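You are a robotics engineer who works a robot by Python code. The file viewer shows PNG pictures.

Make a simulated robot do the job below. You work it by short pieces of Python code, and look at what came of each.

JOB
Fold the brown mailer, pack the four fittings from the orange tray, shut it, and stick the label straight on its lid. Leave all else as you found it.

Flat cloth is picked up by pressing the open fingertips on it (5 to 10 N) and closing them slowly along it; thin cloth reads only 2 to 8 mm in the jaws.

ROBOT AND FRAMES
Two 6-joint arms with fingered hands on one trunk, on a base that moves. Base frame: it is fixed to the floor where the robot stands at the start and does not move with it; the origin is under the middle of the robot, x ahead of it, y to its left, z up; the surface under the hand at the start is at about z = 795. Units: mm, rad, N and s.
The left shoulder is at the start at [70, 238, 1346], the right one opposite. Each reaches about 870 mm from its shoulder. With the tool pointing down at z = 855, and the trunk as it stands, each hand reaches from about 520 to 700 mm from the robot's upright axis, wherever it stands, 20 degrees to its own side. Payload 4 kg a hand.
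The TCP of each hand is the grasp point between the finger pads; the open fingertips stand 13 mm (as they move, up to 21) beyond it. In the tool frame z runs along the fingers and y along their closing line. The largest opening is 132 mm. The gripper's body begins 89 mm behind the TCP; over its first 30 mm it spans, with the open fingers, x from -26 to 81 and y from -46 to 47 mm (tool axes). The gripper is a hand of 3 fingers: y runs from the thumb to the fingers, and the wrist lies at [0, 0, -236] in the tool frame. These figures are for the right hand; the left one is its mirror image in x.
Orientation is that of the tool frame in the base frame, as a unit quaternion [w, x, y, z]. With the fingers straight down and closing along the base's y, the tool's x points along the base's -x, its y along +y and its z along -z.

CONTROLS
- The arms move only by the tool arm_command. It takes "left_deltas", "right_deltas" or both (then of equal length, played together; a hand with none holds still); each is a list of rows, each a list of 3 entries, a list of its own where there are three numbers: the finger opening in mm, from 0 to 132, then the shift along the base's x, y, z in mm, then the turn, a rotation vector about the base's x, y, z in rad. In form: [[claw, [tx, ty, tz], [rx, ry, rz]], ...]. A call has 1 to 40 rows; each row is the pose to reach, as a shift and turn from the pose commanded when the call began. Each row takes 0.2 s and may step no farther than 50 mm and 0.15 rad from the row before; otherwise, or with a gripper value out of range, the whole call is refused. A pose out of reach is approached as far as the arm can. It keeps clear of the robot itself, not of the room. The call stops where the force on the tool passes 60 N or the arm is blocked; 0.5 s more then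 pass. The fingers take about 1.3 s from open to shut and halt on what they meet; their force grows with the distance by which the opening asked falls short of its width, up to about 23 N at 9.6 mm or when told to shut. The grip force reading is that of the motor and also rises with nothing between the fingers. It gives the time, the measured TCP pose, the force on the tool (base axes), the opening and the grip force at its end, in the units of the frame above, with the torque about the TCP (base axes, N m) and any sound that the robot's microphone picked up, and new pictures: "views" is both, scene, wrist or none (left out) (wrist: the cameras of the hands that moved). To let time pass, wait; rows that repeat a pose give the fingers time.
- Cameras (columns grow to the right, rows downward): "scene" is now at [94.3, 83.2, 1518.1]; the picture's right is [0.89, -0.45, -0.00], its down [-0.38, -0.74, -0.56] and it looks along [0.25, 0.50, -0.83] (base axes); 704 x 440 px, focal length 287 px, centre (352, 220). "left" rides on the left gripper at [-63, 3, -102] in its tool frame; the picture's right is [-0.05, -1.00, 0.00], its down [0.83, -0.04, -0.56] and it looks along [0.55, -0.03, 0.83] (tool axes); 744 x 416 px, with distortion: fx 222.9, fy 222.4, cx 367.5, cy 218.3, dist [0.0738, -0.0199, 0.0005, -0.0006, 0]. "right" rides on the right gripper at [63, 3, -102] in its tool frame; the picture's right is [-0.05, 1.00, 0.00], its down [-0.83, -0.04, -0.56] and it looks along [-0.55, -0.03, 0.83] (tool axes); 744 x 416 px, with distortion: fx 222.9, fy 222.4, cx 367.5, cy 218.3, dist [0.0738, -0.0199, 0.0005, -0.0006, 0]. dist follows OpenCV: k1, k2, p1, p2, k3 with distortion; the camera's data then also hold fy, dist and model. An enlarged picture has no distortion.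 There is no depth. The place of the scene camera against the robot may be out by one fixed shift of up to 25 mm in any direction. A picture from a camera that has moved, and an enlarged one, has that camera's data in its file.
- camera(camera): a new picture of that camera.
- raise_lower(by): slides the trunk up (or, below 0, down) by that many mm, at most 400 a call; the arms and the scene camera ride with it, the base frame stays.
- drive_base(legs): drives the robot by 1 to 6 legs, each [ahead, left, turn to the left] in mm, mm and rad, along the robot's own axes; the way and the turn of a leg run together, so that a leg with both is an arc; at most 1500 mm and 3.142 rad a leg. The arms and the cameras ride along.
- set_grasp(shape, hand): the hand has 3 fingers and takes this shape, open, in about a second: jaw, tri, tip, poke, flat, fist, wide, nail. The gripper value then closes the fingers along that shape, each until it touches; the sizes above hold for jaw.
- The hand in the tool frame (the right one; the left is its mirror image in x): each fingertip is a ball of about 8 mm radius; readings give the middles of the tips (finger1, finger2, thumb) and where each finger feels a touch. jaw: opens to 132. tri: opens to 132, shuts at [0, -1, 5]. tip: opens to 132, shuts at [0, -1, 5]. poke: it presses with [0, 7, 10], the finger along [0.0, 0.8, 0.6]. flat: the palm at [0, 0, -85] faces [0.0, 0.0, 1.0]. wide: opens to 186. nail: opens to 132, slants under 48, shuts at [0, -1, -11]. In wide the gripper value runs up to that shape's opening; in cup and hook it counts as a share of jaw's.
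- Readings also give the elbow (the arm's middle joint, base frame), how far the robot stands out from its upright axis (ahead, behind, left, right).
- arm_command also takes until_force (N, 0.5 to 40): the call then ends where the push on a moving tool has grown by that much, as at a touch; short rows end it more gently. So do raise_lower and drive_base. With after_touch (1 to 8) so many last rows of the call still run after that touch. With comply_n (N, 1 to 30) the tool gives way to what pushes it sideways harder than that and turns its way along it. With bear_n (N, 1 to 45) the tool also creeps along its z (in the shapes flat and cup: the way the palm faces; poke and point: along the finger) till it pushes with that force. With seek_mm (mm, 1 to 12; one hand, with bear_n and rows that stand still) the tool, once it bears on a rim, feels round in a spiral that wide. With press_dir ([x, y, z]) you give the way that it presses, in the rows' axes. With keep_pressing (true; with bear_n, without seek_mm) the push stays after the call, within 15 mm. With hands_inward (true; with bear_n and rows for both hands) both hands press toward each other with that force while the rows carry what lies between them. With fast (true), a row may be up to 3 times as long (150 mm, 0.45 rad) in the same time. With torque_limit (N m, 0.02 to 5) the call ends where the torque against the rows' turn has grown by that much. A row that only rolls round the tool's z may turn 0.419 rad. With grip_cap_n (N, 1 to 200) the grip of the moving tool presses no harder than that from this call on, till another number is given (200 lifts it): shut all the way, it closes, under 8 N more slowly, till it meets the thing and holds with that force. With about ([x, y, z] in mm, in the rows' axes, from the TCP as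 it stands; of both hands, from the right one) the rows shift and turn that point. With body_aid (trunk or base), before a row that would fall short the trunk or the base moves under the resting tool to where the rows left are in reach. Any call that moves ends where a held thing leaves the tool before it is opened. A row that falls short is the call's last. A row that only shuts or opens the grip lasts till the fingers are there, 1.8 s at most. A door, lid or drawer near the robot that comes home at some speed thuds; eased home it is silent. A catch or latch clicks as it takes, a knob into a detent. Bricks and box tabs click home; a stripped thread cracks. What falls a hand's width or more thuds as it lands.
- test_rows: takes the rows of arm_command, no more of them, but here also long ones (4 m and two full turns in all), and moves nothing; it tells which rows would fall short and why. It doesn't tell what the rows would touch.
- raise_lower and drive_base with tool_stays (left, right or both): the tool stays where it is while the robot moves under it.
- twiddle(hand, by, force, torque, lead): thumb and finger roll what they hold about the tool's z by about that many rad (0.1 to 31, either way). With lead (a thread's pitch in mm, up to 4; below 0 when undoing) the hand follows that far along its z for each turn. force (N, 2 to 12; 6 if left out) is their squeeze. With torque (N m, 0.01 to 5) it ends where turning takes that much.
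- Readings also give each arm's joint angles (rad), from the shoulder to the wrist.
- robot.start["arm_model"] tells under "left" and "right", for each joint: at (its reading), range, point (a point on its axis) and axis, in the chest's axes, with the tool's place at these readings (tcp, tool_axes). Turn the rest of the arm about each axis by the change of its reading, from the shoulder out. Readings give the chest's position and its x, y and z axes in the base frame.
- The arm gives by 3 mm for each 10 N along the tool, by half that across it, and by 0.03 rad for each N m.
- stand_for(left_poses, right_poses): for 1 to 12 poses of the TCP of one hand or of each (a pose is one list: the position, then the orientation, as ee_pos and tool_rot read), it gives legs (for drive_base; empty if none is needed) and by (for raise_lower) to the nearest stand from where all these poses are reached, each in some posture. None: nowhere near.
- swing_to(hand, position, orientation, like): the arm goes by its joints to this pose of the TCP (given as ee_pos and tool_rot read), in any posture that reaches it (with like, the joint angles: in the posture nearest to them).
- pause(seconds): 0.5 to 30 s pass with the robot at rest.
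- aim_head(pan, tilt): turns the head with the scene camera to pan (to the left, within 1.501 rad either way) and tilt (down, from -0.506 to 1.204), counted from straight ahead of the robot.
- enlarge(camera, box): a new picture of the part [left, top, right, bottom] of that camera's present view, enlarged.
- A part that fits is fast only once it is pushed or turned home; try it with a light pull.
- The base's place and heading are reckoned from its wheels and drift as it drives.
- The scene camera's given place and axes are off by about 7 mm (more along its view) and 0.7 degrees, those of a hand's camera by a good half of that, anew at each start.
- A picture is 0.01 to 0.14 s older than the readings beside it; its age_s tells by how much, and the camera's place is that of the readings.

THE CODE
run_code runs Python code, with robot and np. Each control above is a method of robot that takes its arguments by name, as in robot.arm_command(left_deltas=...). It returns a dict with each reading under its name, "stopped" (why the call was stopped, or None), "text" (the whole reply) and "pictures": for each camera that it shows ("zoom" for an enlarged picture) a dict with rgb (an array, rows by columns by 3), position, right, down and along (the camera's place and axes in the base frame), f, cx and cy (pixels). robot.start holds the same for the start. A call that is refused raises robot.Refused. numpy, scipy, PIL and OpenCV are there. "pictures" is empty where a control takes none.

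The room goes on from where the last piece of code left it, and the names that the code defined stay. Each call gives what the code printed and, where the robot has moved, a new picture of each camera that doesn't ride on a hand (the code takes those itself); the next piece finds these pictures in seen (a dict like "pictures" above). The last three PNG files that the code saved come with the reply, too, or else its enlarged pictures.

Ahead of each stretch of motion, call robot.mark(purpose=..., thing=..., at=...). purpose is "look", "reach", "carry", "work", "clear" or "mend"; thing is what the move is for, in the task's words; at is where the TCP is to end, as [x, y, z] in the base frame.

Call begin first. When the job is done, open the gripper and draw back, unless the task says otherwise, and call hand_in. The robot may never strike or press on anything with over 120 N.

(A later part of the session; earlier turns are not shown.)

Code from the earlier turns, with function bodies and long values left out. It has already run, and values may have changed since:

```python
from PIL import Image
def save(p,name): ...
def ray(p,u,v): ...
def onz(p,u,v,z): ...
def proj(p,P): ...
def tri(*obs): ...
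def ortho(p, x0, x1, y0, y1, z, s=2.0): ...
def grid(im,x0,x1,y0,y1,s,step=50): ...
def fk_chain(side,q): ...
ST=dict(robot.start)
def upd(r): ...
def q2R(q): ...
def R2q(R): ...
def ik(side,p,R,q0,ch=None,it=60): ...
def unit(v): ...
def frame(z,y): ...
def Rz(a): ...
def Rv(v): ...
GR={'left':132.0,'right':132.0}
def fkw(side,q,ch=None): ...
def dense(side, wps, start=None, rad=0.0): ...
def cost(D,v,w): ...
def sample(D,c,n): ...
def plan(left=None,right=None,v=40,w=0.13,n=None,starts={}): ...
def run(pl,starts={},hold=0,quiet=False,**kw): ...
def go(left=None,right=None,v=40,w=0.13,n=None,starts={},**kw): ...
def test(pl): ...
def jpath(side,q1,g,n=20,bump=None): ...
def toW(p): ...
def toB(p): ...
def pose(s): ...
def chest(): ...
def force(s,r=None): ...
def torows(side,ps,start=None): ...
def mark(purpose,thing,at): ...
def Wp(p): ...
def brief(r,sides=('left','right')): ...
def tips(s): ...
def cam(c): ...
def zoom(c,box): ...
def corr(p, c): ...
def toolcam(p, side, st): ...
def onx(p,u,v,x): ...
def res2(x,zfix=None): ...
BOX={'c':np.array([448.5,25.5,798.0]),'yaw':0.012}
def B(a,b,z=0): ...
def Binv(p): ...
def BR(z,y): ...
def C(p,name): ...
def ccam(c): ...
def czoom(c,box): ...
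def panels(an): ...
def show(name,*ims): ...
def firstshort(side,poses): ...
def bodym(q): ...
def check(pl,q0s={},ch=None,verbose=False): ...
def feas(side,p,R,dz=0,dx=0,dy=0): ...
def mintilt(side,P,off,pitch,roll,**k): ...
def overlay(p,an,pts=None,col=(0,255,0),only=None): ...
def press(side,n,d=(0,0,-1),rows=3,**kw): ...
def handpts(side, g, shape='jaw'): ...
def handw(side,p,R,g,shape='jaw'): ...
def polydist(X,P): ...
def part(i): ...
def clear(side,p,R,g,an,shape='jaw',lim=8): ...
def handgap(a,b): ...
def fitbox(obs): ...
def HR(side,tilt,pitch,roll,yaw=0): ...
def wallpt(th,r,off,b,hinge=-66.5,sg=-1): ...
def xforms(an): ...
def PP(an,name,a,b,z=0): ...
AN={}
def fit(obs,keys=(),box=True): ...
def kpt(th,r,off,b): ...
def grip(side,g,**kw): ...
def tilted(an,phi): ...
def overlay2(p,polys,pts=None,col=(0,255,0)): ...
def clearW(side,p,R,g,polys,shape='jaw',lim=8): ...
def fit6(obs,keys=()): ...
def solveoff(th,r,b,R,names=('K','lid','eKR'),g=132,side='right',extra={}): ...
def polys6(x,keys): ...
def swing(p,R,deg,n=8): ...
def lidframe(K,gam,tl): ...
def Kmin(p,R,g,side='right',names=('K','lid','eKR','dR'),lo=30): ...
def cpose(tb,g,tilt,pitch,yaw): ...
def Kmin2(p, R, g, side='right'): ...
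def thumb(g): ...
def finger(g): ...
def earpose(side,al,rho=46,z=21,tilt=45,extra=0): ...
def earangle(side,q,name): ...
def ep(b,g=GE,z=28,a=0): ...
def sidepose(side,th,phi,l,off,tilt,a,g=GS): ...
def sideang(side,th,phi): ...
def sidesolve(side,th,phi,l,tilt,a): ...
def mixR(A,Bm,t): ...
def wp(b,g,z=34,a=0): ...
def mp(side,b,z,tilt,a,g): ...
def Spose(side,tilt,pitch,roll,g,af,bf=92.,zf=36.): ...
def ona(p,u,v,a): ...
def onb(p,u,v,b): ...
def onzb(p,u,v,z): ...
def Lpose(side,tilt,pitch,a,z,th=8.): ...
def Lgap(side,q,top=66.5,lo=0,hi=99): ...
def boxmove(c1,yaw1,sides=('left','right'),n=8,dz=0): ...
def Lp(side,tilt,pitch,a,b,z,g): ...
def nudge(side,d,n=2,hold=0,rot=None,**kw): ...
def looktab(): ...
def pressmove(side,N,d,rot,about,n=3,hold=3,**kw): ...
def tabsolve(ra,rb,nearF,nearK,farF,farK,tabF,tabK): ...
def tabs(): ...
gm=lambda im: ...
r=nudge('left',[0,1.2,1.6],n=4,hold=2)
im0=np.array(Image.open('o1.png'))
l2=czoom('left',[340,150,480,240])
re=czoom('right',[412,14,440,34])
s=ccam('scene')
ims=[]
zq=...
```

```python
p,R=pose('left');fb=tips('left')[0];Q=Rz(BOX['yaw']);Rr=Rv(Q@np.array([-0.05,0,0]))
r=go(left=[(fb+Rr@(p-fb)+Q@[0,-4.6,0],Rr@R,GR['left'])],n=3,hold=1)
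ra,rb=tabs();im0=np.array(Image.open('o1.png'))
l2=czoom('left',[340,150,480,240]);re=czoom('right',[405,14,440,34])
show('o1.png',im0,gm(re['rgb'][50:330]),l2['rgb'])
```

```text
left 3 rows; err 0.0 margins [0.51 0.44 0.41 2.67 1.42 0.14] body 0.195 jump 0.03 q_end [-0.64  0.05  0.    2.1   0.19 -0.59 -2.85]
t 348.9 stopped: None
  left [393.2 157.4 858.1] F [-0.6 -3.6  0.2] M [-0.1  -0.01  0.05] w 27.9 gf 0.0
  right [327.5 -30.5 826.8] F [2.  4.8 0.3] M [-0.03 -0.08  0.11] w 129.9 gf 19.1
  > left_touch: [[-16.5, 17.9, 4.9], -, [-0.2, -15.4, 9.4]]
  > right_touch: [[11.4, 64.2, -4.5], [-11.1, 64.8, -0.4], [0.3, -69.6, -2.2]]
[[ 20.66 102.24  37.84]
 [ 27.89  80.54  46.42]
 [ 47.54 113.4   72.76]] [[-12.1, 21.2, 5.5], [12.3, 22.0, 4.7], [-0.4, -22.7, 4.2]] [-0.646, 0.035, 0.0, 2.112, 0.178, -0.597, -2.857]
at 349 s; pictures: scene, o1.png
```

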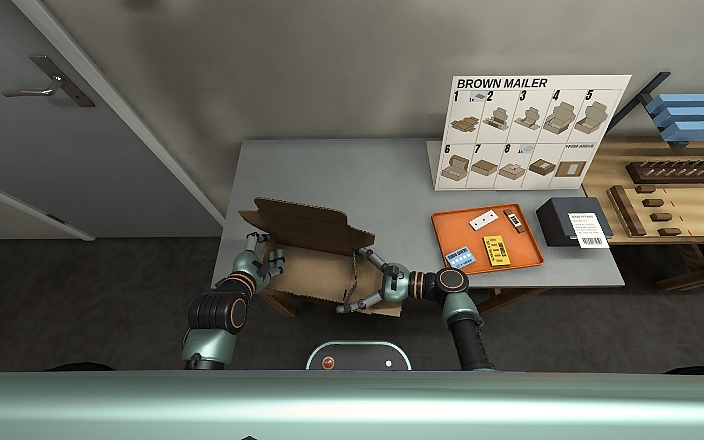

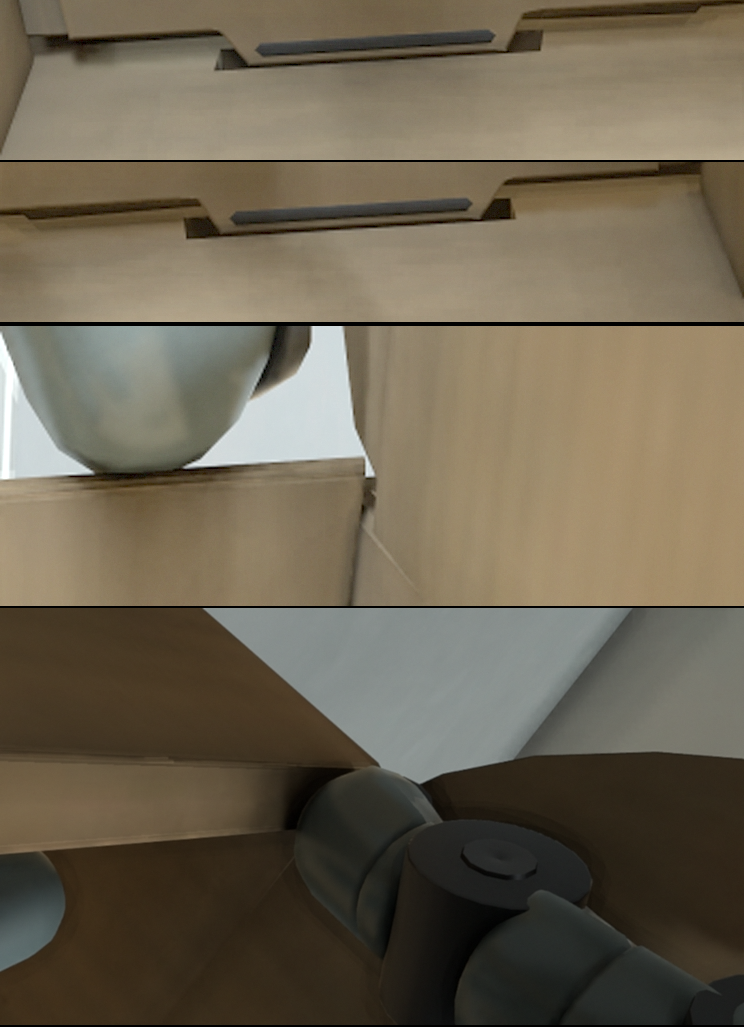

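```python
import inspect
tabs()
```

```text
[[ 20.66 102.24  37.84]
 [ 27.89  80.54  46.42]
 [ 47.54 113.4   72.76]] [[-12.1, 21.2, 5.5], [12.3, 22.0, 4.7], [-0.4, -22.7, 4.2]] [-0.646, 0.035, 0.0, 2.112, 0.178, -0.597, -2.857]
at 349 s; pictures: o1.png
```

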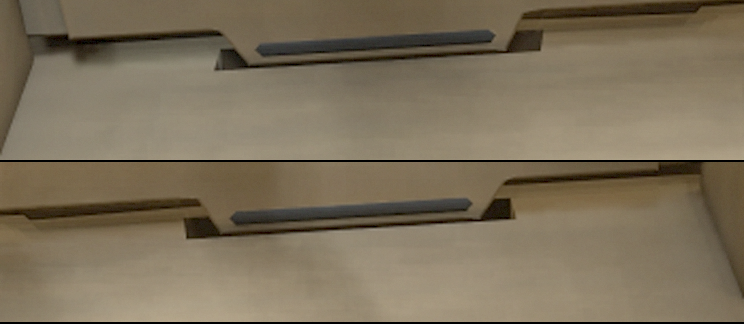

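```python
s=czoom('scene',[205,175,425,335]);l=ccam('left');r_=ccam('right')
show('o1.png',s['rgb']);show('o2.png',l['rgb'],r_['rgb'])
print(BOX,AN)
```

```text
{'c': array([343.45,  62.96, 798.  ]), 'yaw': -0.18} {'F': 92, 'K': 91, 'lid': -1.7920962963747333, 'dR': 0.28176220098706994, 'oL': 90, 'eFL': 90, 'eKL': 90, 'sL': 57, 'iL': 123, 'eKR': 72, 'eFR': 72}
at 349 s; pictures: o1.png, o2.png
```

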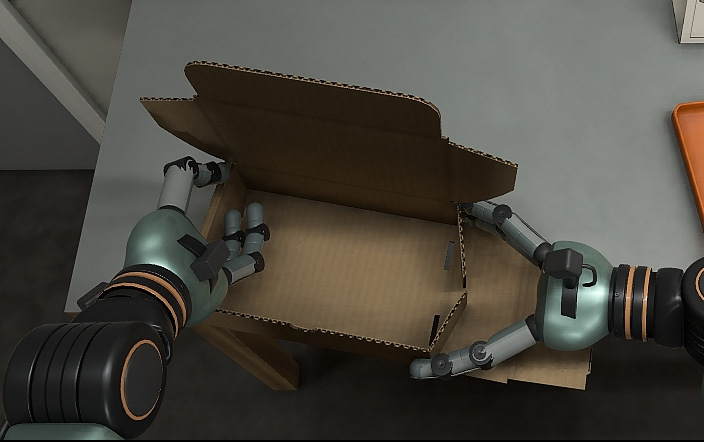

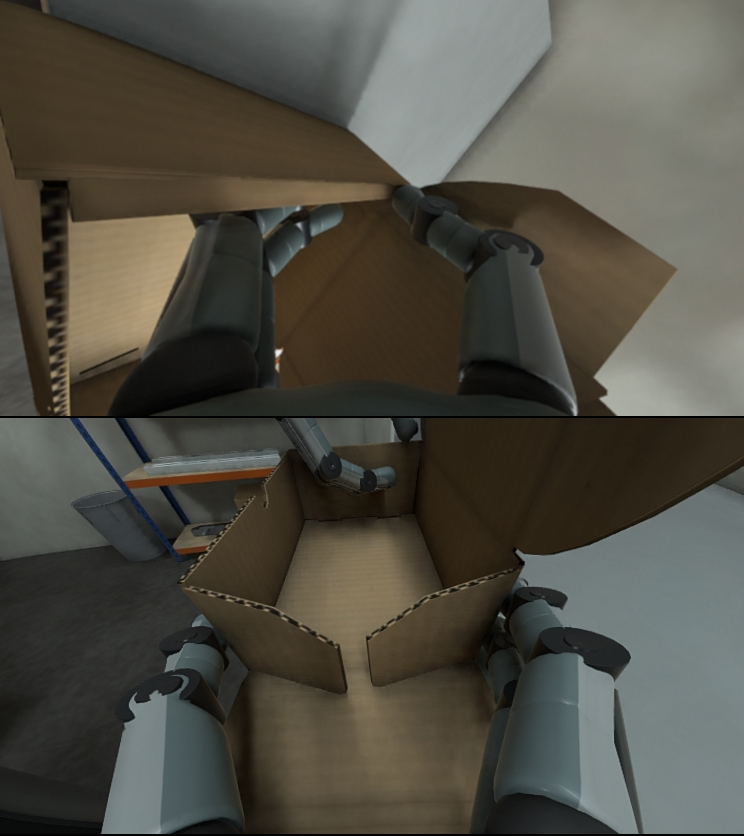

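```python
th=tips('left')[2]+np.array([0,0,-8.])
mark('work','left side wall tabs into slots',pose('left')[0])
r=press('left',9,rows=3)
print(r['text'])
ra,rb=tabs()
im1=np.vstack([gm(ra['rgb'][30:190]),gm(rb['rgb'][30:190])]) if False else None
lz=czoom('left',[340,150,480,240]);show('o2.png',lz['rgb'])
```

```text
t 350.0 stopped: None
  left [393.5 156.5 856.2] F [-4.1 -4.4  6.6] M [-0.05 -0.02  0.1 ] w 28.0 gf 0.0
  right [327.  -30.5 826.8] F [2.5 5.5 0.5] M [-0.05 -0.02  0.08] w 129.9 gf 18.4
  > left_mean force: [-1.34, -4.88, 5.35]
  > left_touch: [[-17.6, 16.6, 5.3], -, [-0.9, -17.6, 8.3]]
  > right_mean force: [0.76, 5.06, 0.33]
  > right_touch: [[11.9, 65.4, -5.3], [-10.7, 65.2, 0.1], [-0.5, -70.1, -1.8]]
time_s: 350.0
left_ee_pos: [359.9, 646.7, 856.2]
left_tool_rot: [-0.238, 0.791, -0.439, 0.355]
left_contact_force: [-3.1, -5.2, 6.6]
left_mean force: [-1.34, -4.88, 5.35]
left_moment: [-0.04, -0.03, 0.1]
left_grip_width: 28.0
left_grasp_force: 0.0
left_shape: wide
left_fingertips: [[-11.4, 20.5, 5.6], [12.3, 22.0, 4.7], [-0.5, -24.9, 4.4]]
left_touch: [[-17.6, 16.6, 5.3], -, [-0.9, -17.6, 8.3]]
left_joint angles: [-0.646, 0.035, 0.0, 2.098, 0.182, -0.578, -2.862]
left_elbow: [-125.2, 573.3, 1070.7]
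right_ee_pos: [333.9, 449.9, 826.8]
right_tool_rot: [-0.434, 0.552, 0.57, 0.426]
right_contact_force: [1.3, 5.9, 0.5]
right_mean force: [0.76, 5.06, 0.33]
right_moment: [-0.04, -0.03, 0.08]
right_grip_width: 129.9
right_grasp_force: 18.4
right_shape: wide
right_fingertips: [[12.4, 70.6, 4.3], [-11.6, 71.6, 6.7], [-0.2, -77.4, 3.4]]
right_touch: [[11.9, 65.4, -5.3], [-10.7, 65.2, 0.1], [-0.5, -70.1, -1.8]]
right_joint angles: [-0.307, -0.127, 0.0, 1.494, 1.262, -1.293, -0.339]
right_elbow: [65.0, 160.0, 1036.1]
left joints allow a turn about the tool's z of: [0.0, -5.76]
trunk travel left (down, up): [-792.0, 148.0]
robot x, y, heading: [22.1, 351.2, 0.209]
stands out: [424.0, 235.0, 316.0, 299.0]
chest position: [22.0, 348.9, 1346.6]
chest axes: [[0.9784, 0.2068, 0.0004], [-0.2068, 0.9784, 0.0], [-0.0004, -0.0001, 1.0]]
head pan, tilt: [0.0, 1.098]
[[ 21.88 101.23  36.53]
 [ 28.36  79.77  44.42]
 [ 49.13 113.72  72.35]] [[-11.4, 20.5, 5.6], [12.3, 22.0, 4.7], [-0.5, -24.9, 4.4]] [-0.646, 0.035, 0.0, 2.098, 0.182, -0.578, -2.862]
at 350 s; pictures: scene, o1.png, o2.png
```

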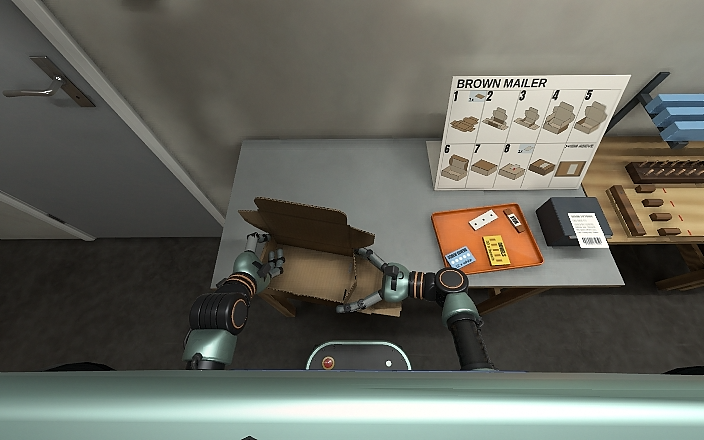

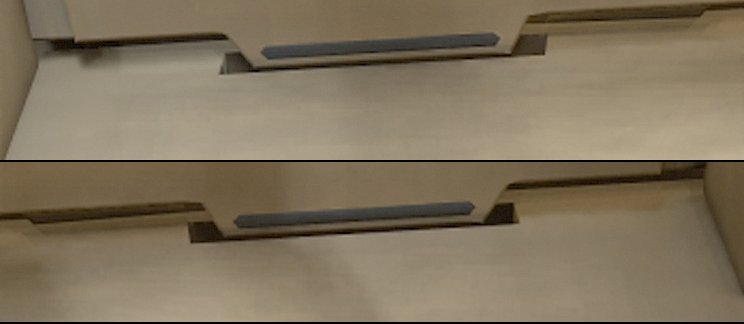

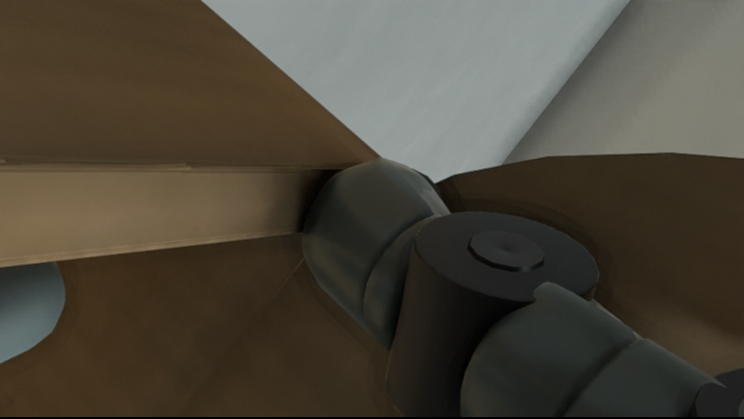

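```python
th=tips('left')[2]+np.array([0,0,-8.])
r=pressmove('left',8,[0,0,0],[-0.08,0,0],th,n=4,hold=2)
ra,rb=tabs()
lz=czoom('left',[340,150,480,240]);show('o2.png',lz['rgb'])
```

```text
t 351.3 stopped: None
  left [394.  156.8 856. ] F [-0.8 -0.   8.5] M [ 0.07 -0.13  0.01] w 27.3 gf 0.0
  right [327.  -31.  826.8] F [0.9 3.9 0.5] M [-0.03 -0.06  0.06] w 129.9 gf 19.0
  > left_mean force: [-0.56, -0.75, 7.53]
  > left_touch: [[-17.7, 18.1, 5.8], -, [-0.6, -17.7, 6.9]]
  > right_mean force: [0.97, 3.1, 0.57]
  > right_touch: [[12.0, 64.5, -5.8], [-11.2, 64.8, -0.3], [0.6, -69.9, -2.9]]
[]
[[ 21.41  99.53  34.3 ]
 [ 28.9   79.2   45.82]
 [ 48.66 114.3   70.54]] [[-12.2, 22.7, 5.9], [12.3, 22.0, 4.7], [-0.5, -23.5, 4.2]] [-0.641, 0.099, 0.0, 2.091, 0.288, -0.571, -2.834]
at 351 s; pictures: scene, o1.png, o2.png
```

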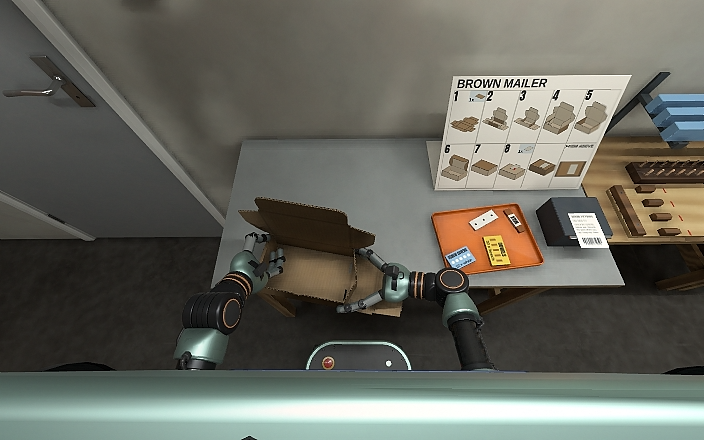

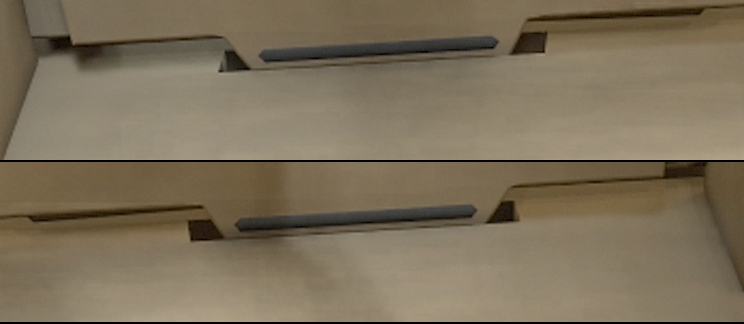

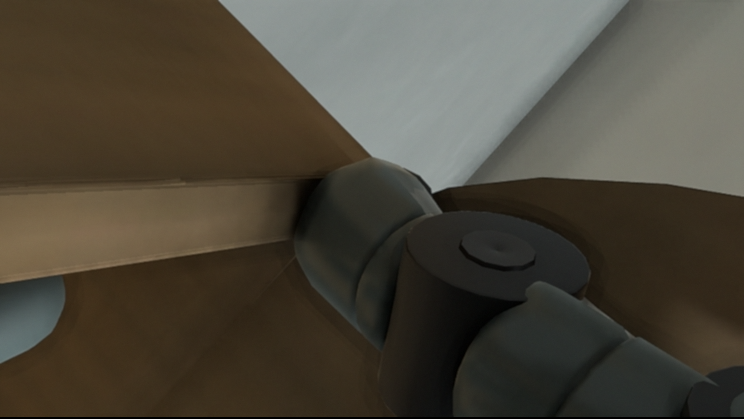

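```python
r=press('left',22,rows=5)
print([ln for ln in r['text'].split('\n') if not ln.startswith(('left_','right_'))])
ra,rb=tabs()
lz=czoom('left',[340,150,480,240]);show('o2.png',lz['rgb'])
```

```text
t 352.5 stopped: None
  left [392.8 157.2 852.8] F [-4.4 -1.3 19.5] M [ 0.11 -0.35  0.06] w 29.8 gf 5.3
  right [326.1 -30.9 827.3] F [2.5 4.5 0.3] M [-0.04  0.01 -0.01] w 129.9 gf 19.3
  > left_mean force: [-2.6, -1.83, 16.24]
  > left_touch: [[-17.1, 16.4, 5.0], -, [-1.1, -20.1, 7.9]]
  > right_mean force: [1.06, 4.72, -0.09]
  > right_touch: [[11.9, 65.1, -5.7], [-10.1, 65.4, 0.2], [-0.6, -69.9, -2.0]]
['time_s: 352.5', "left joints allow a turn about the tool's z of: [0.0, -5.76]", 'trunk travel left (down, up): [-792.0, 148.0]', 'robot x, y, heading: [22.1, 351.2, 0.209]', 'stands out: [425.0, 235.0, 320.0, 299.0]', 'chest position: [20.4, 349.1, 1346.3]', 'chest axes: [[0.9784, 0.2069, 0.0016], [-0.2069, 0.9784, 0.0001], [-0.0016, -0.0005, 1.0]]', 'head pan, tilt: [0.0, 1.098]']
[[ 20.93 100.74  33.07]
 [ 30.28  82.65  45.75]
 [ 48.04 115.36  70.24]] [[-12.0, 20.5, 4.9], [11.7, 16.8, 4.6], [0.1, -26.2, 3.3]] [-0.641, 0.094, 0.0, 2.068, 0.3, -0.534, -2.854]
at 353 s; pictures: scene, o1.png, o2.png
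```

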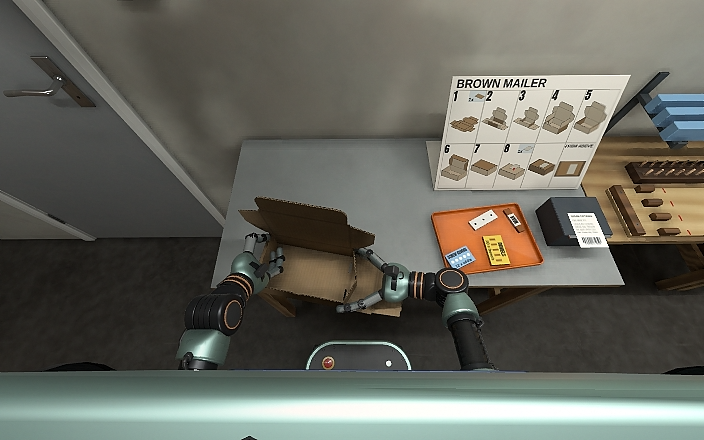

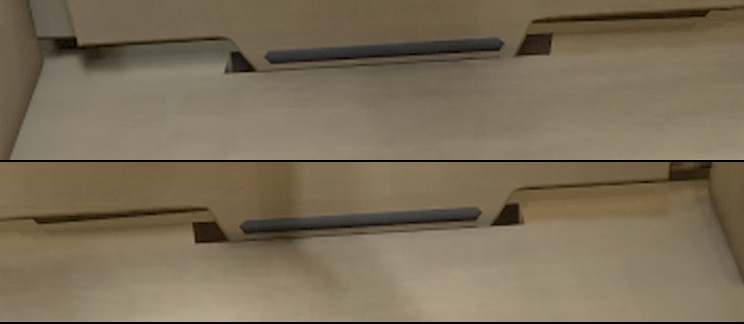

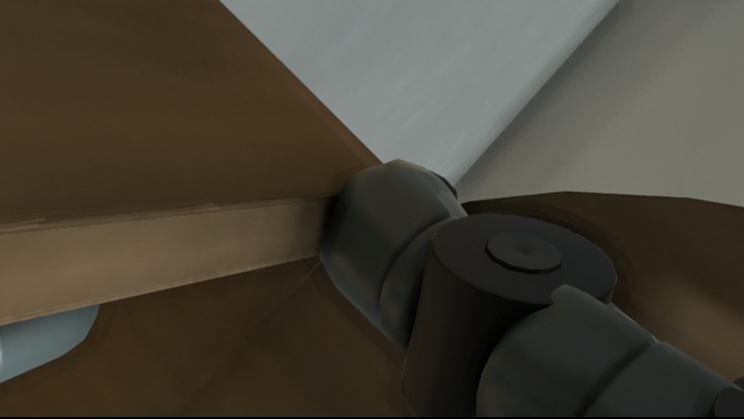

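```python
p,R=pose('left')
tc=np.array([-1.1,-20.1,7.9]);tb=np.array(ST['left_fingertips'][2])
Q=Rz(BOX['yaw'])
print('thumb contact',Binv(p+R@tc),'normal',Q.T@R@(tc-tb)/np.linalg.norm(tc-tb))
fc=np.array([-17.1,16.4,5.0]);fb=np.array(ST['left_fingertips'][0])
print('finger contact',Binv(p+R@fc),'normal',Q.T@R@(fc-fb)/np.linalg.norm(fc-fb))
l1=czoom('left',[0,140,160,230]);l2=czoom('left',[300,150,460,240]);r1=czoom('right',[280,15,440,105])
print(Binv(l1['position']),Binv(r1['position']))
show('o1.png',gm(l1['rgb']),gm(l2['rgb']),gm(r1['rgb']))
```

```text
thumb contact [ 48.09 113.1   62.84] normal [ 0.01 -0.29 -0.96]
finger contact [ 21.51 107.24  33.58] normal [0.09 0.99 0.08]
[-73.9  151.3   89.45] [   3.49 -176.45  113.79]
at 353 s; pictures: o1.png
```

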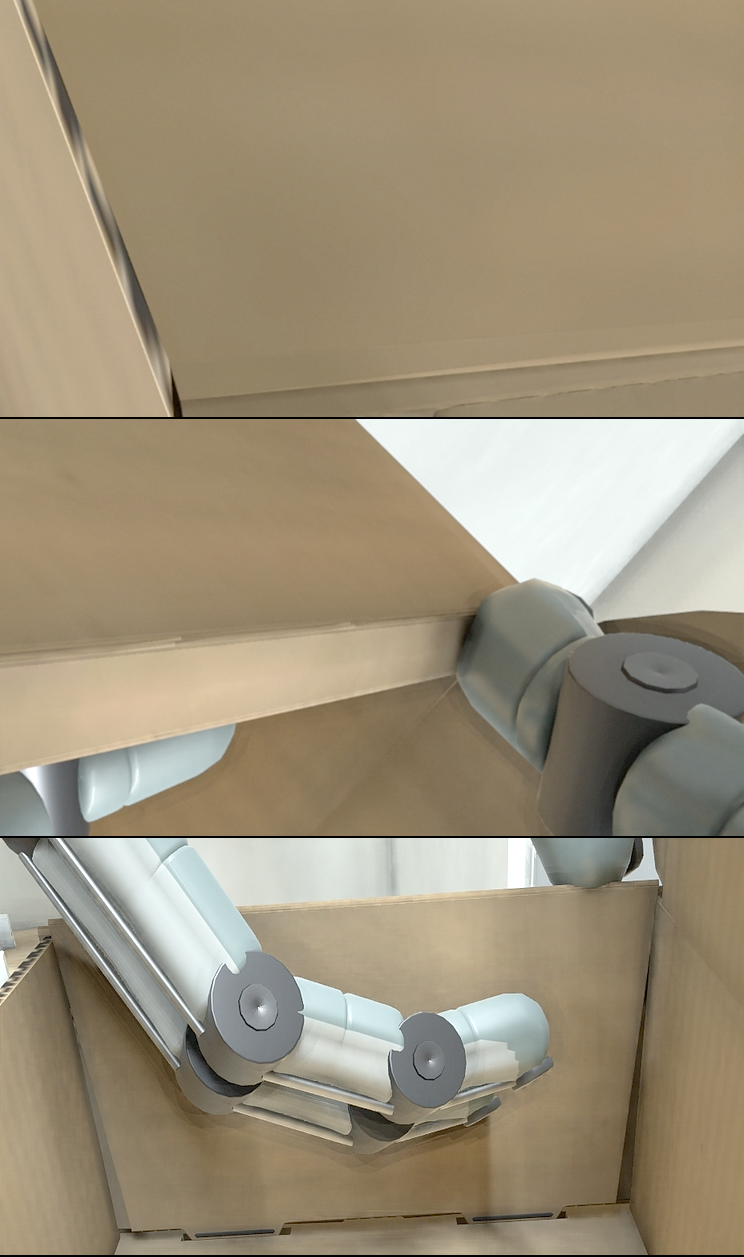

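```python
def other(r):
    print([ln for ln in r['text'].split('\n') if not ln.startswith(('left_','right_','time_s','trunk','robot x','stands','chest','head','left joints','right joints'))])
def contacts(side):
    p,R=pose(side);Q=Rz(BOX['yaw'])
    tt=ST.get(side+'_touch');print(tt)
    try:
        for c,b_ in zip(tt,ST[side+'_fingertips']):
            if c is None or isinstance(c,str): continue
            c=np.array(c,float);b_=np.array(b_);print(Binv(p+R@c).round(1),'n',(Q.T@R@(c-b_)/np.linalg.norm(c-b_)).round(2),round(np.linalg.norm(c-b_),1))
    except Exception as e: print(e)
r=press('left',36,rows=5);other(r);contacts('left')
ra,rb=tabs()
```

```text
t 354.2 stopped: None
  left [393.8 158.  837. ] F [-3.3  4.2 23.3] M [-0.52 -0.05  0.67] w 33.8 gf 12.4
  right [325.3 -30.7 827.1] F [ 1.   3.3 -0.6] M [-0.07 -0.01 -0.13] w 129.7 gf 18.6
  > left_mean force: [-3.93, 1.73, 22.25]
  > left_touch: [[-16.2, 15.3, 3.9], -, [3.7, -30.6, 5.1]]
  > right_mean force: [0.37, 4.1, -0.12]
  > right_touch: [[11.6, 65.1, -6.0], [-10.7, 65.0, 0.4], [0.2, -70.6, -1.5]]
[]
[[-16.2, 15.3, 3.9], None, [3.7, -30.6, 5.1]]
[ 22.2 107.5  19.5] n [ 0.07  0.98 -0.16] 4.8
[ 53.6 116.3  57.5] n [-0.1  -0.99  0.12] 4.6
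[[ 21.89 102.73  20.26]
 [ 31.61  84.68  34.15]
 [ 54.05 120.9   56.89]] [[-12.0, 17.6, 3.2], [12.4, 13.5, 2.4], [-0.2, -33.0, 5.8]] [-0.623, 0.086, 0.0, 2.007, 0.318, -0.497, -2.859]
at 354 s; pictures: scene, o1.png
```

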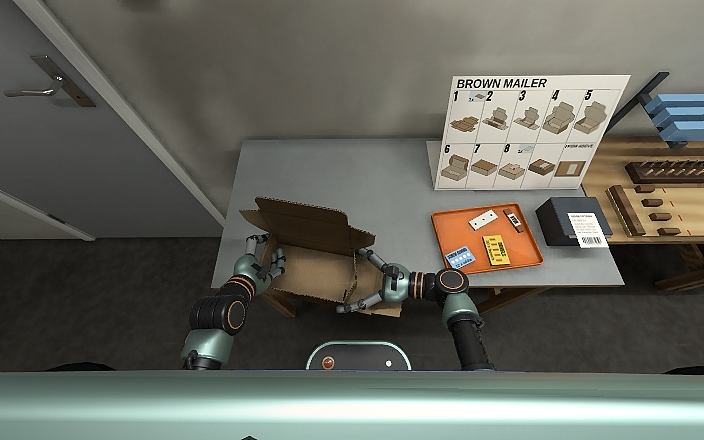

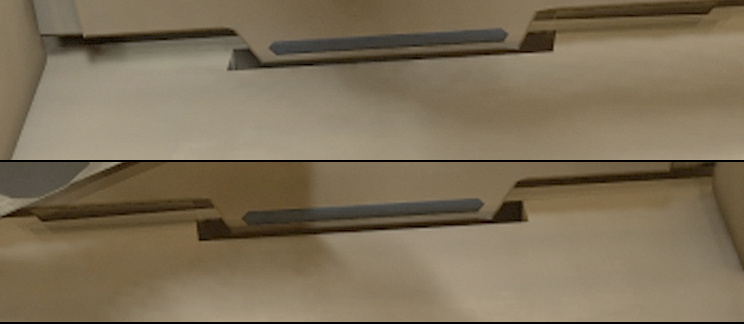

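```python
g2=lambda im:np.clip((im/255.)**0.6*330,0,255).astype(np.uint8)
a1=czoom('right',[280,22,320,52]);a2=czoom('right',[400,14,440,44]);a3=czoom('right',[296,92,336,114]);a4=czoom('right',[392,88,432,110])
show('o1.png',g2(a1['rgb']),g2(a2['rgb']));show('o2.png',g2(a3['rgb']),g2(a4['rgb']))
s=czoom('scene',[240,225,300,300]);show('o3.png',g2(s['rgb']))
P=panels(AN)
for k in P: print(k,np.round(P[k],1).tolist())
```

```text
base [[-66.5, -107.0, 0.0], [66.5, -107.0, 0.0], [66.5, 107.0, 0.0], [-66.5, 107.0, 0.0]]
F [[-66.5, -105.0, 0.0], [-64.3, -105.0, 62.0], [-64.3, 105.0, 62.0], [-66.5, 105.0, 0.0]]
K [[66.5, -105.0, 0.0], [65.4, -105.0, 61.0], [65.4, 105.0, 61.0], [66.5, 105.0, 0.0]]
lid [[65.4, -96.0, 61.0], [67.2, -96.0, 189.5], [67.2, 96.0, 189.5], [65.4, 96.0, 61.0]]
T [[67.2, -91.0, 189.5], [67.8, -91.0, 231.5], [67.9, -82.0, 242.5], [68.0, -70.0, 246.5], [68.0, 70.0, 246.5], [67.9, 82.0, 242.5], [67.8, 91.0, 231.5], [67.2, 91.0, 189.5]]
eFL [[-66.4, 105.0, 2.5], [-5.4, 105.0, 0.4], [-3.9, 105.0, 43.3], [-28.5, 105.0, 56.2], [-64.4, 105.0, 60.5]]
eKL [[66.5, 105.0, 2.5], [5.5, 105.0, 1.4], [4.7, 105.0, 44.4], [29.5, 105.0, 56.9], [65.4, 105.0, 60.5]]
dL [[65.5, 96.0, 63.5], [65.5, 111.0, 67.5], [65.7, 125.0, 79.5], [66.2, 150.0, 117.5], [66.9, 150.0, 164.5], [67.1, 96.0, 182.5]]
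oL [[-67.0, 107.0, 0.0], [-67.0, 107.0, 64.0], [67.0, 107.0, 64.0], [67.0, 107.0, 0.0]]
sL [[-63.0, 107.0, 64.0], [-63.0, 101.5, 67.5], [63.0, 101.5, 67.5], [63.0, 107.0, 64.0]]
iL [[-63.0, 101.5, 67.5], [-60.0, 101.5, 8.0], [60.0, 101.5, 8.0], [63.0, 101.5, 67.5]]
eFR [[-66.4, -105.0, 2.5], [-8.4, -123.9, 0.5], [-6.9, -123.9, 43.4], [-30.3, -116.1, 56.3], [-64.4, -105.0, 60.5]]
eKR [[66.5, -105.0, 2.5], [8.5, -123.9, 1.5], [7.7, -123.9, 44.5], [31.3, -116.1, 56.9], [65.4, -105.0, 60.5]]
dR [[65.5, -96.0, 63.5], [65.5, -111.0, 67.5], [65.5, -125.0, 79.5], [66.0, -150.0, 117.5], [66.6, -150.0, 164.5], [67.1, -96.0, 182.5]]
oR [[-67.0, -107.0, 0.0], [-67.0, -171.0, 0.0], [67.0, -171.0, 0.0], [67.0, -107.0, 0.0]]
sR [[-63.0, -171.0, 0.0], [-63.0, -177.5, 0.0], [63.0, -177.5, 0.0], [63.0, -171.0, 0.0]]
iR [[-63.0, -177.5, 0.0], [-60.0, -237.0, 0.0], [60.0, -237.0, 0.0], [63.0, -177.5, 0.0]]
at 354 s; pictures: o1.png, o2.png, o3.png
```

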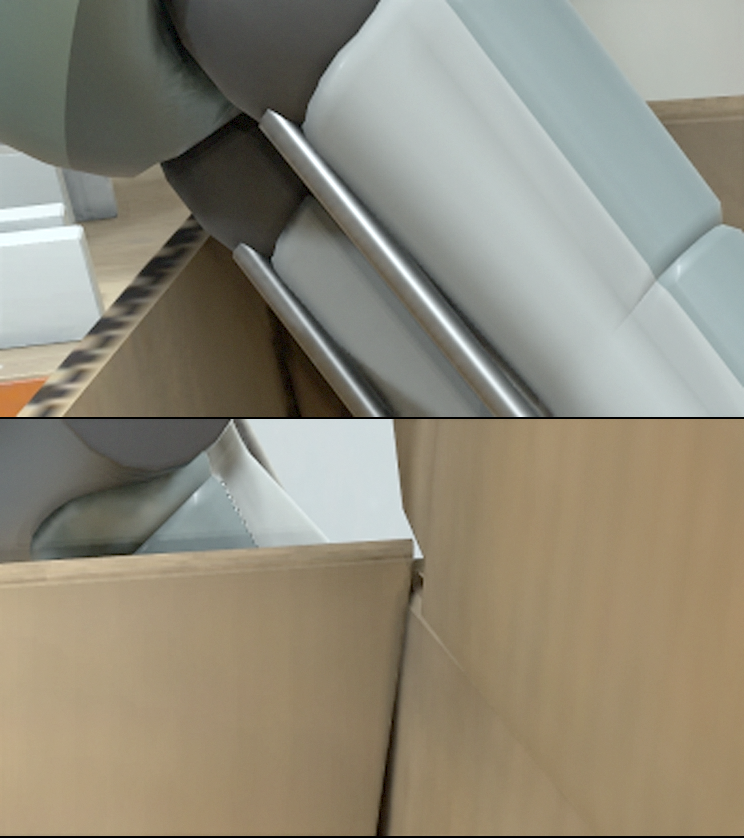

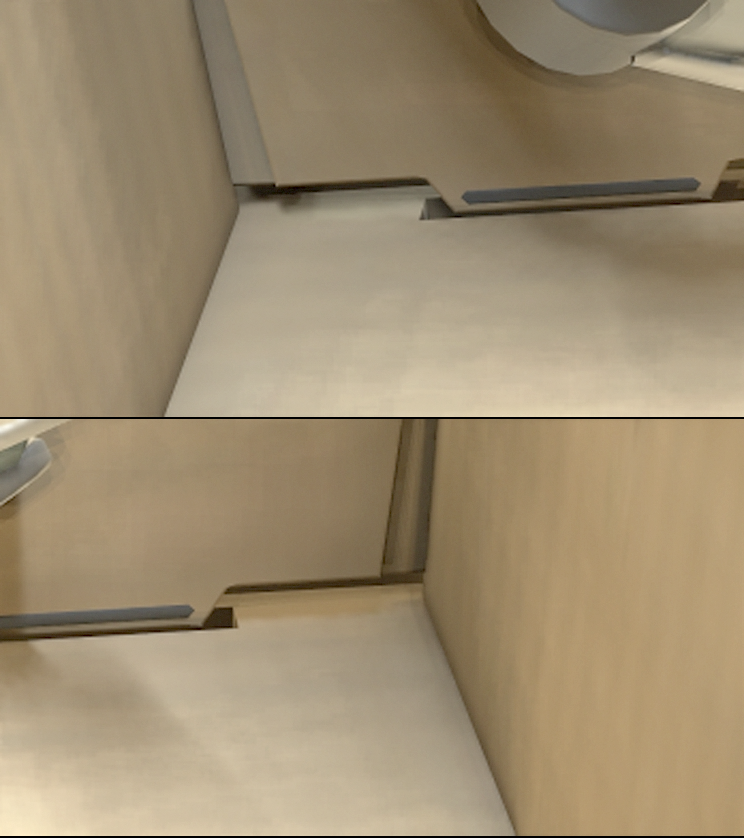

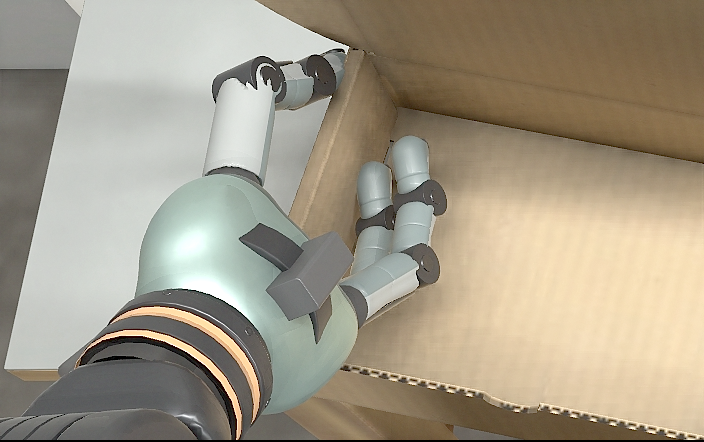

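```python
s0=ccam('scene')
pts=np.array([B(35,-100.5,1.5),B(-35,-100.5,1.5),B(35,-240,1.5),B(-35,-240,1.5)])
uv=proj(s0,pts);print(uv)
ims=[]
for (u,v) in uv:
    z=czoom('scene',[int(u-20),int(v-14),int(u+20),int(v+14)]);ims.append(g2(z['rgb']))
print(ims[0].shape)
show('o1.png',np.hstack(ims[:2]),np.hstack(ims[2:]))
a=czoom('right',[316,110,328,118]);b=czoom('right',[332,108,344,116]);show('o2.png',g2(a['rgb']),g2(b['rgb']))
```

```text
[[352.91 266.95]
 [347.63 294.06]
 [407.44 276.87]
 [404.55 304.91]]
(440, 704, 3)
at 354 s; pictures: o1.png, o2.png
```

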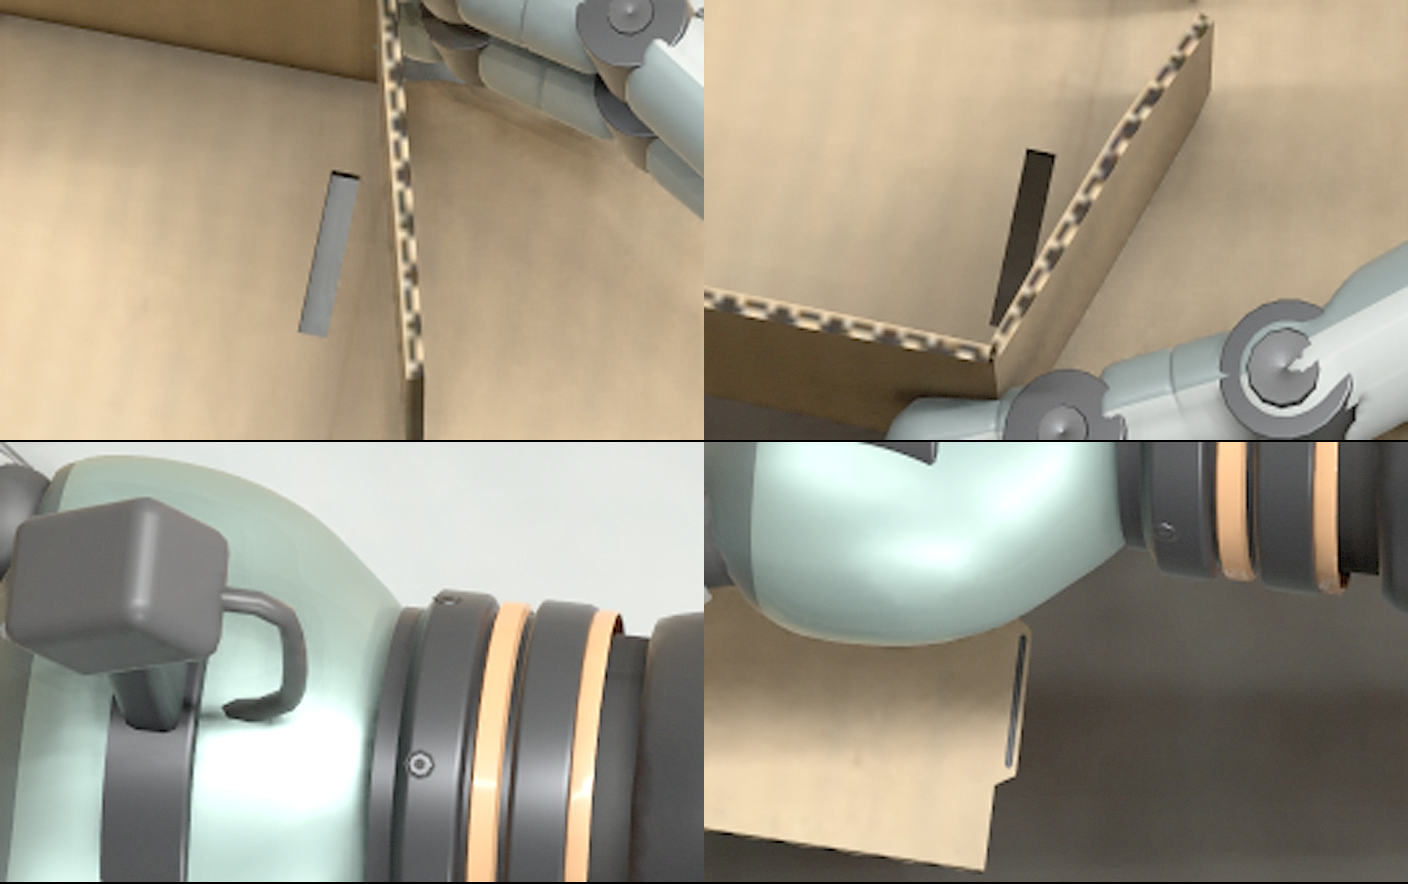

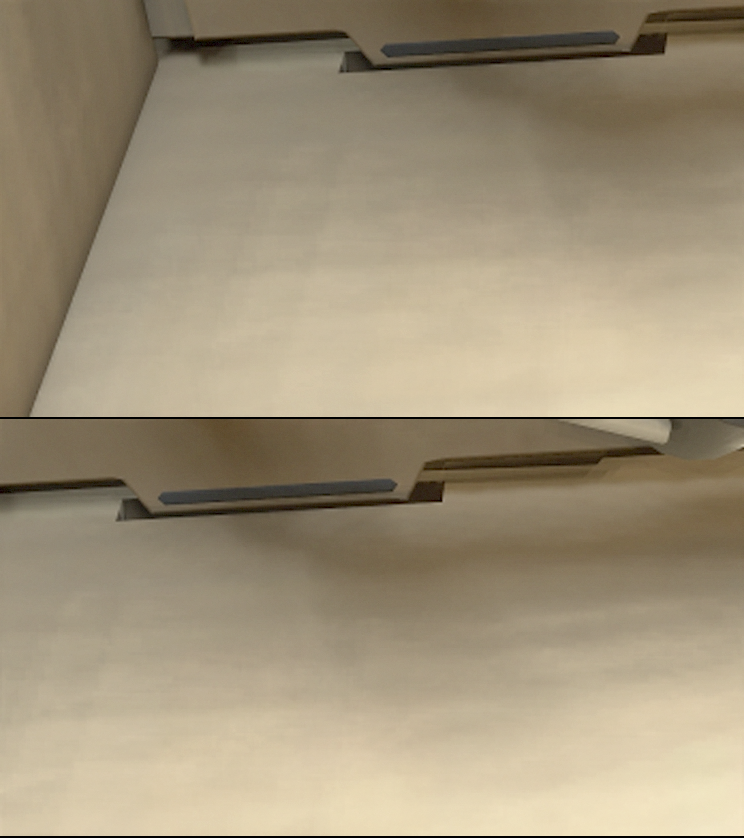

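```python
mark('work','left side wall tabs into slots (ease the pinch on front and back walls)',pose('right')[0])
r=grip('right',135);other(r);brief(r,['left']);contacts('left');contacts('right')
ra,rb=tabs()
a1=czoom('right',[280,15,440,125]);show('o2.png',g2(a1['rgb']))
```

```text
t 355.9 stopped: None
  right [326.7 -32.2 827.5] F [-0.6  0.6  0. ] M [-0.01  0.01  0.04] w 131.7 gf 0.1
  > left_mean force: [-2.98, 4.16, 22.11]
  > left_touch: [[-16.2, 14.8, 5.3], -, [3.6, -30.7, 5.2]]
  > right_mean force: [-0.22, 0.78, -0.18]
  > right_touch: [-, -, [-0.2, -70.7, 0.3]]
[]
t 355.9 stopped: None
  left [394.2 157.6 836.6] F [-2.5  3.9 23.1] M [-0.55  0.    0.63] w 33.7 gf 11.7
  > left_mean force: [-2.98, 4.16, 22.11]
  > left_touch: [[-16.2, 14.8, 5.3], -, [3.6, -30.7, 5.2]]
  > right_mean force: [-0.22, 0.78, -0.18]
  > right_touch: [-, -, [-0.2, -70.7, 0.3]]
[[-16.2, 14.8, 5.3], None, [3.6, -30.7, 5.2]]
[ 24.  107.3  18.5] n [ 0.3   0.92 -0.24] 5.5
[ 54.1 116.4  56.9] n [-0.08 -0.99  0.12] 4.5
[None, None, [-0.2, -70.7, 0.3]]
[-70.2 -95.9  29. ] n [ 0.97 -0.23  0.06] 9.7
[[ 22.36 102.26  19.87]
 [ 33.32  86.32  35.08]
 [ 54.46 120.79  56.38]] [[-12.0, 17.6, 3.2], [11.7, 11.0, 2.5], [-0.2, -33.0, 5.8]] [-0.62, 0.086, 0.0, 2.007, 0.318, -0.501, -2.855]
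at 356 s; pictures: scene, o1.png, o2.png
```

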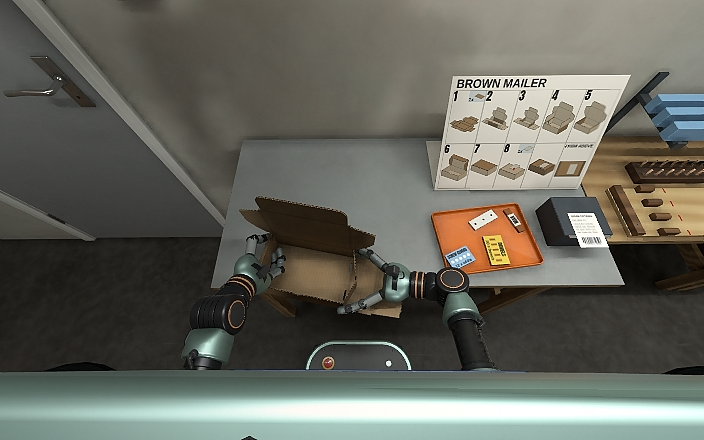

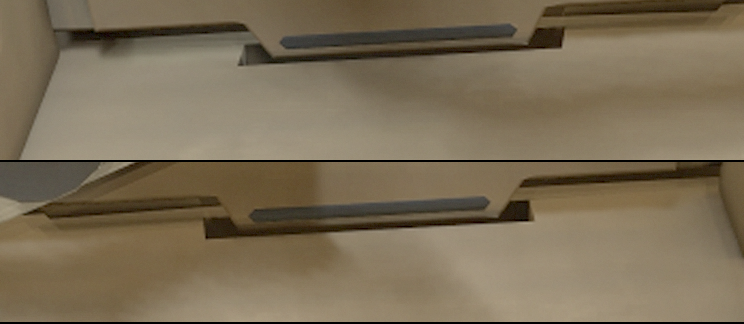

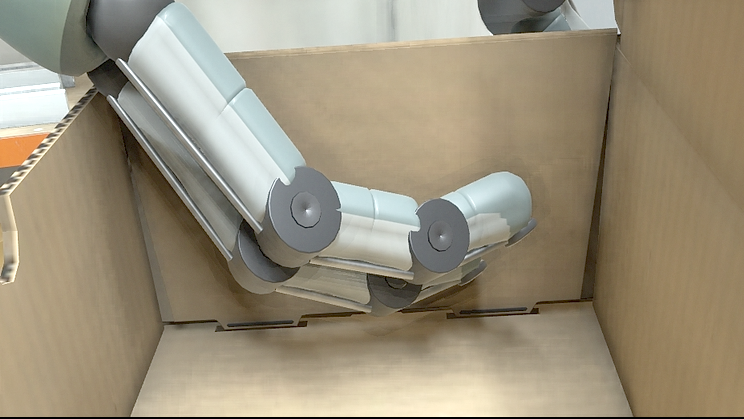

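```python
mark('work','left side wall tabs into slots',pose('left')[0]+[0,0,-5])
r=press('left',34,rows=3);other(r);contacts('left')
ra,rb=tabs()
a1=czoom('right',[280,15,440,125]);show('o2.png',g2(a1['rgb']))
```

```text
t 356.9 stopped: None
  left [395.9 155.6 832.7] F [-3.   3.6 30.3] M [-0.54  0.31  0.65] w 34.9 gf 12.1
  right [326.4 -32.1 827.2] F [-1.8 -0.   1.7] M [0.03 0.05 0.04] w 130.2 gf 0.0
  > left_mean force: [-2.48, 2.11, 28.46]
  > left_touch: [[-16.7, 13.9, 5.4], -, [3.9, -30.0, 4.6]]
  > right_mean force: [-1.09, -0.09, -0.21]
  > right_touch: [-, -, [0.2, -71.3, 0.0]]
[]
[[-16.7, 13.9, 5.4], None, [3.9, -30.0, 4.6]]
[ 26.4 106.6  14.9] n [ 0.36  0.88 -0.33] 5.9
[ 55.5 114.   53.1] n [-0.21 -0.97  0.12] 5.2
[[ 24.34 101.44  16.86]
 [ 35.35  84.66  31.17]
 [ 56.55 119.08  52.48]] [[-12.3, 16.6, 2.6], [11.7, 11.0, 2.5], [-0.2, -33.0, 5.8]] [-0.614, 0.084, 0.0, 1.991, 0.321, -0.492, -2.861]
at 357 s; pictures: scene, o1.png, o2.png
```

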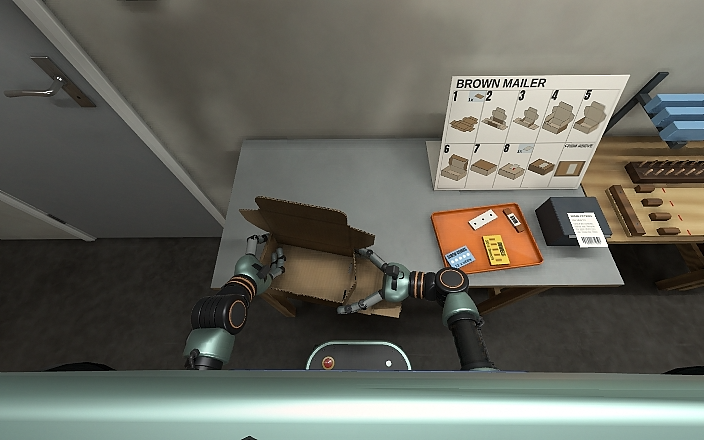

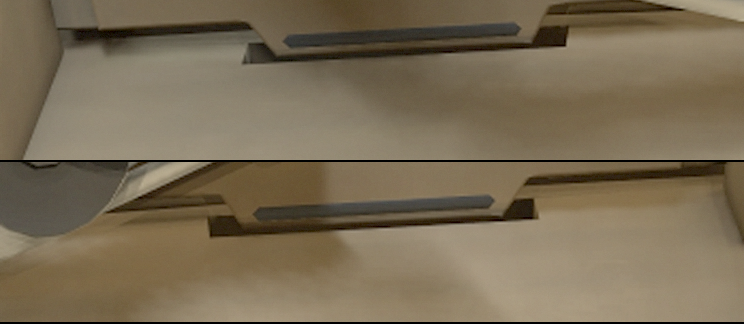

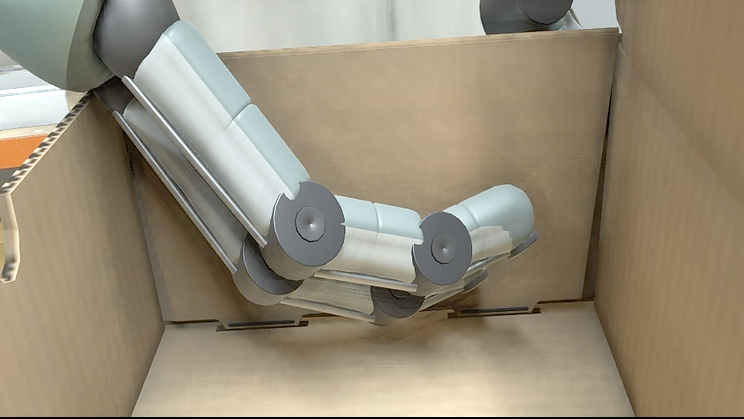

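```python
rc=ccam('right');sc=czoom('scene',[225,185,415,325]);lc=ccam('left')
rz=czoom('right',[280,70,440,160])
show('o1.png',overlay(sc,AN,only=['base','F','K','oL','iL','oR','iR','eFR','eKR']));show('o2.png',g2(rz['rgb']),overlay(lc,AN,only=['oL','sL','F']))
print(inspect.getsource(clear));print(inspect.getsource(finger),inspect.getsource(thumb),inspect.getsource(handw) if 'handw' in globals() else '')
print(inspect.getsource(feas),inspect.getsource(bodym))
```

```text
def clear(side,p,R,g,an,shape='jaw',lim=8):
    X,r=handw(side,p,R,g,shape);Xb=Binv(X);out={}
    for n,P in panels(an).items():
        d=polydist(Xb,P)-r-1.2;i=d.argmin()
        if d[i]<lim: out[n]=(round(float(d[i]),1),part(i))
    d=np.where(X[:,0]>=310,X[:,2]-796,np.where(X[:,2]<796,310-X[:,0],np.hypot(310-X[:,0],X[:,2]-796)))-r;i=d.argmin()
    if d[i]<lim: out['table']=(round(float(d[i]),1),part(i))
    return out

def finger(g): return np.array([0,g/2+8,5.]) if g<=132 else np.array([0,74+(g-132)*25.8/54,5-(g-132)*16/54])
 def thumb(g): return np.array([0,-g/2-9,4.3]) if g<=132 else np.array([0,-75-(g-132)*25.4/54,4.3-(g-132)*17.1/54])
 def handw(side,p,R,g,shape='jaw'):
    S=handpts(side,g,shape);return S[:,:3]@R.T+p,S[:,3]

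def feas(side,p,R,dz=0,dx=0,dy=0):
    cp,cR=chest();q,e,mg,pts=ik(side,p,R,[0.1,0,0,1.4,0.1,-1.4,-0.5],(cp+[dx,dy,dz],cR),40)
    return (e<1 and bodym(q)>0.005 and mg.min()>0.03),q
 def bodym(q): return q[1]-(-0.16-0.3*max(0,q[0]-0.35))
at 357 s; pictures: o1.png, o2.png
```

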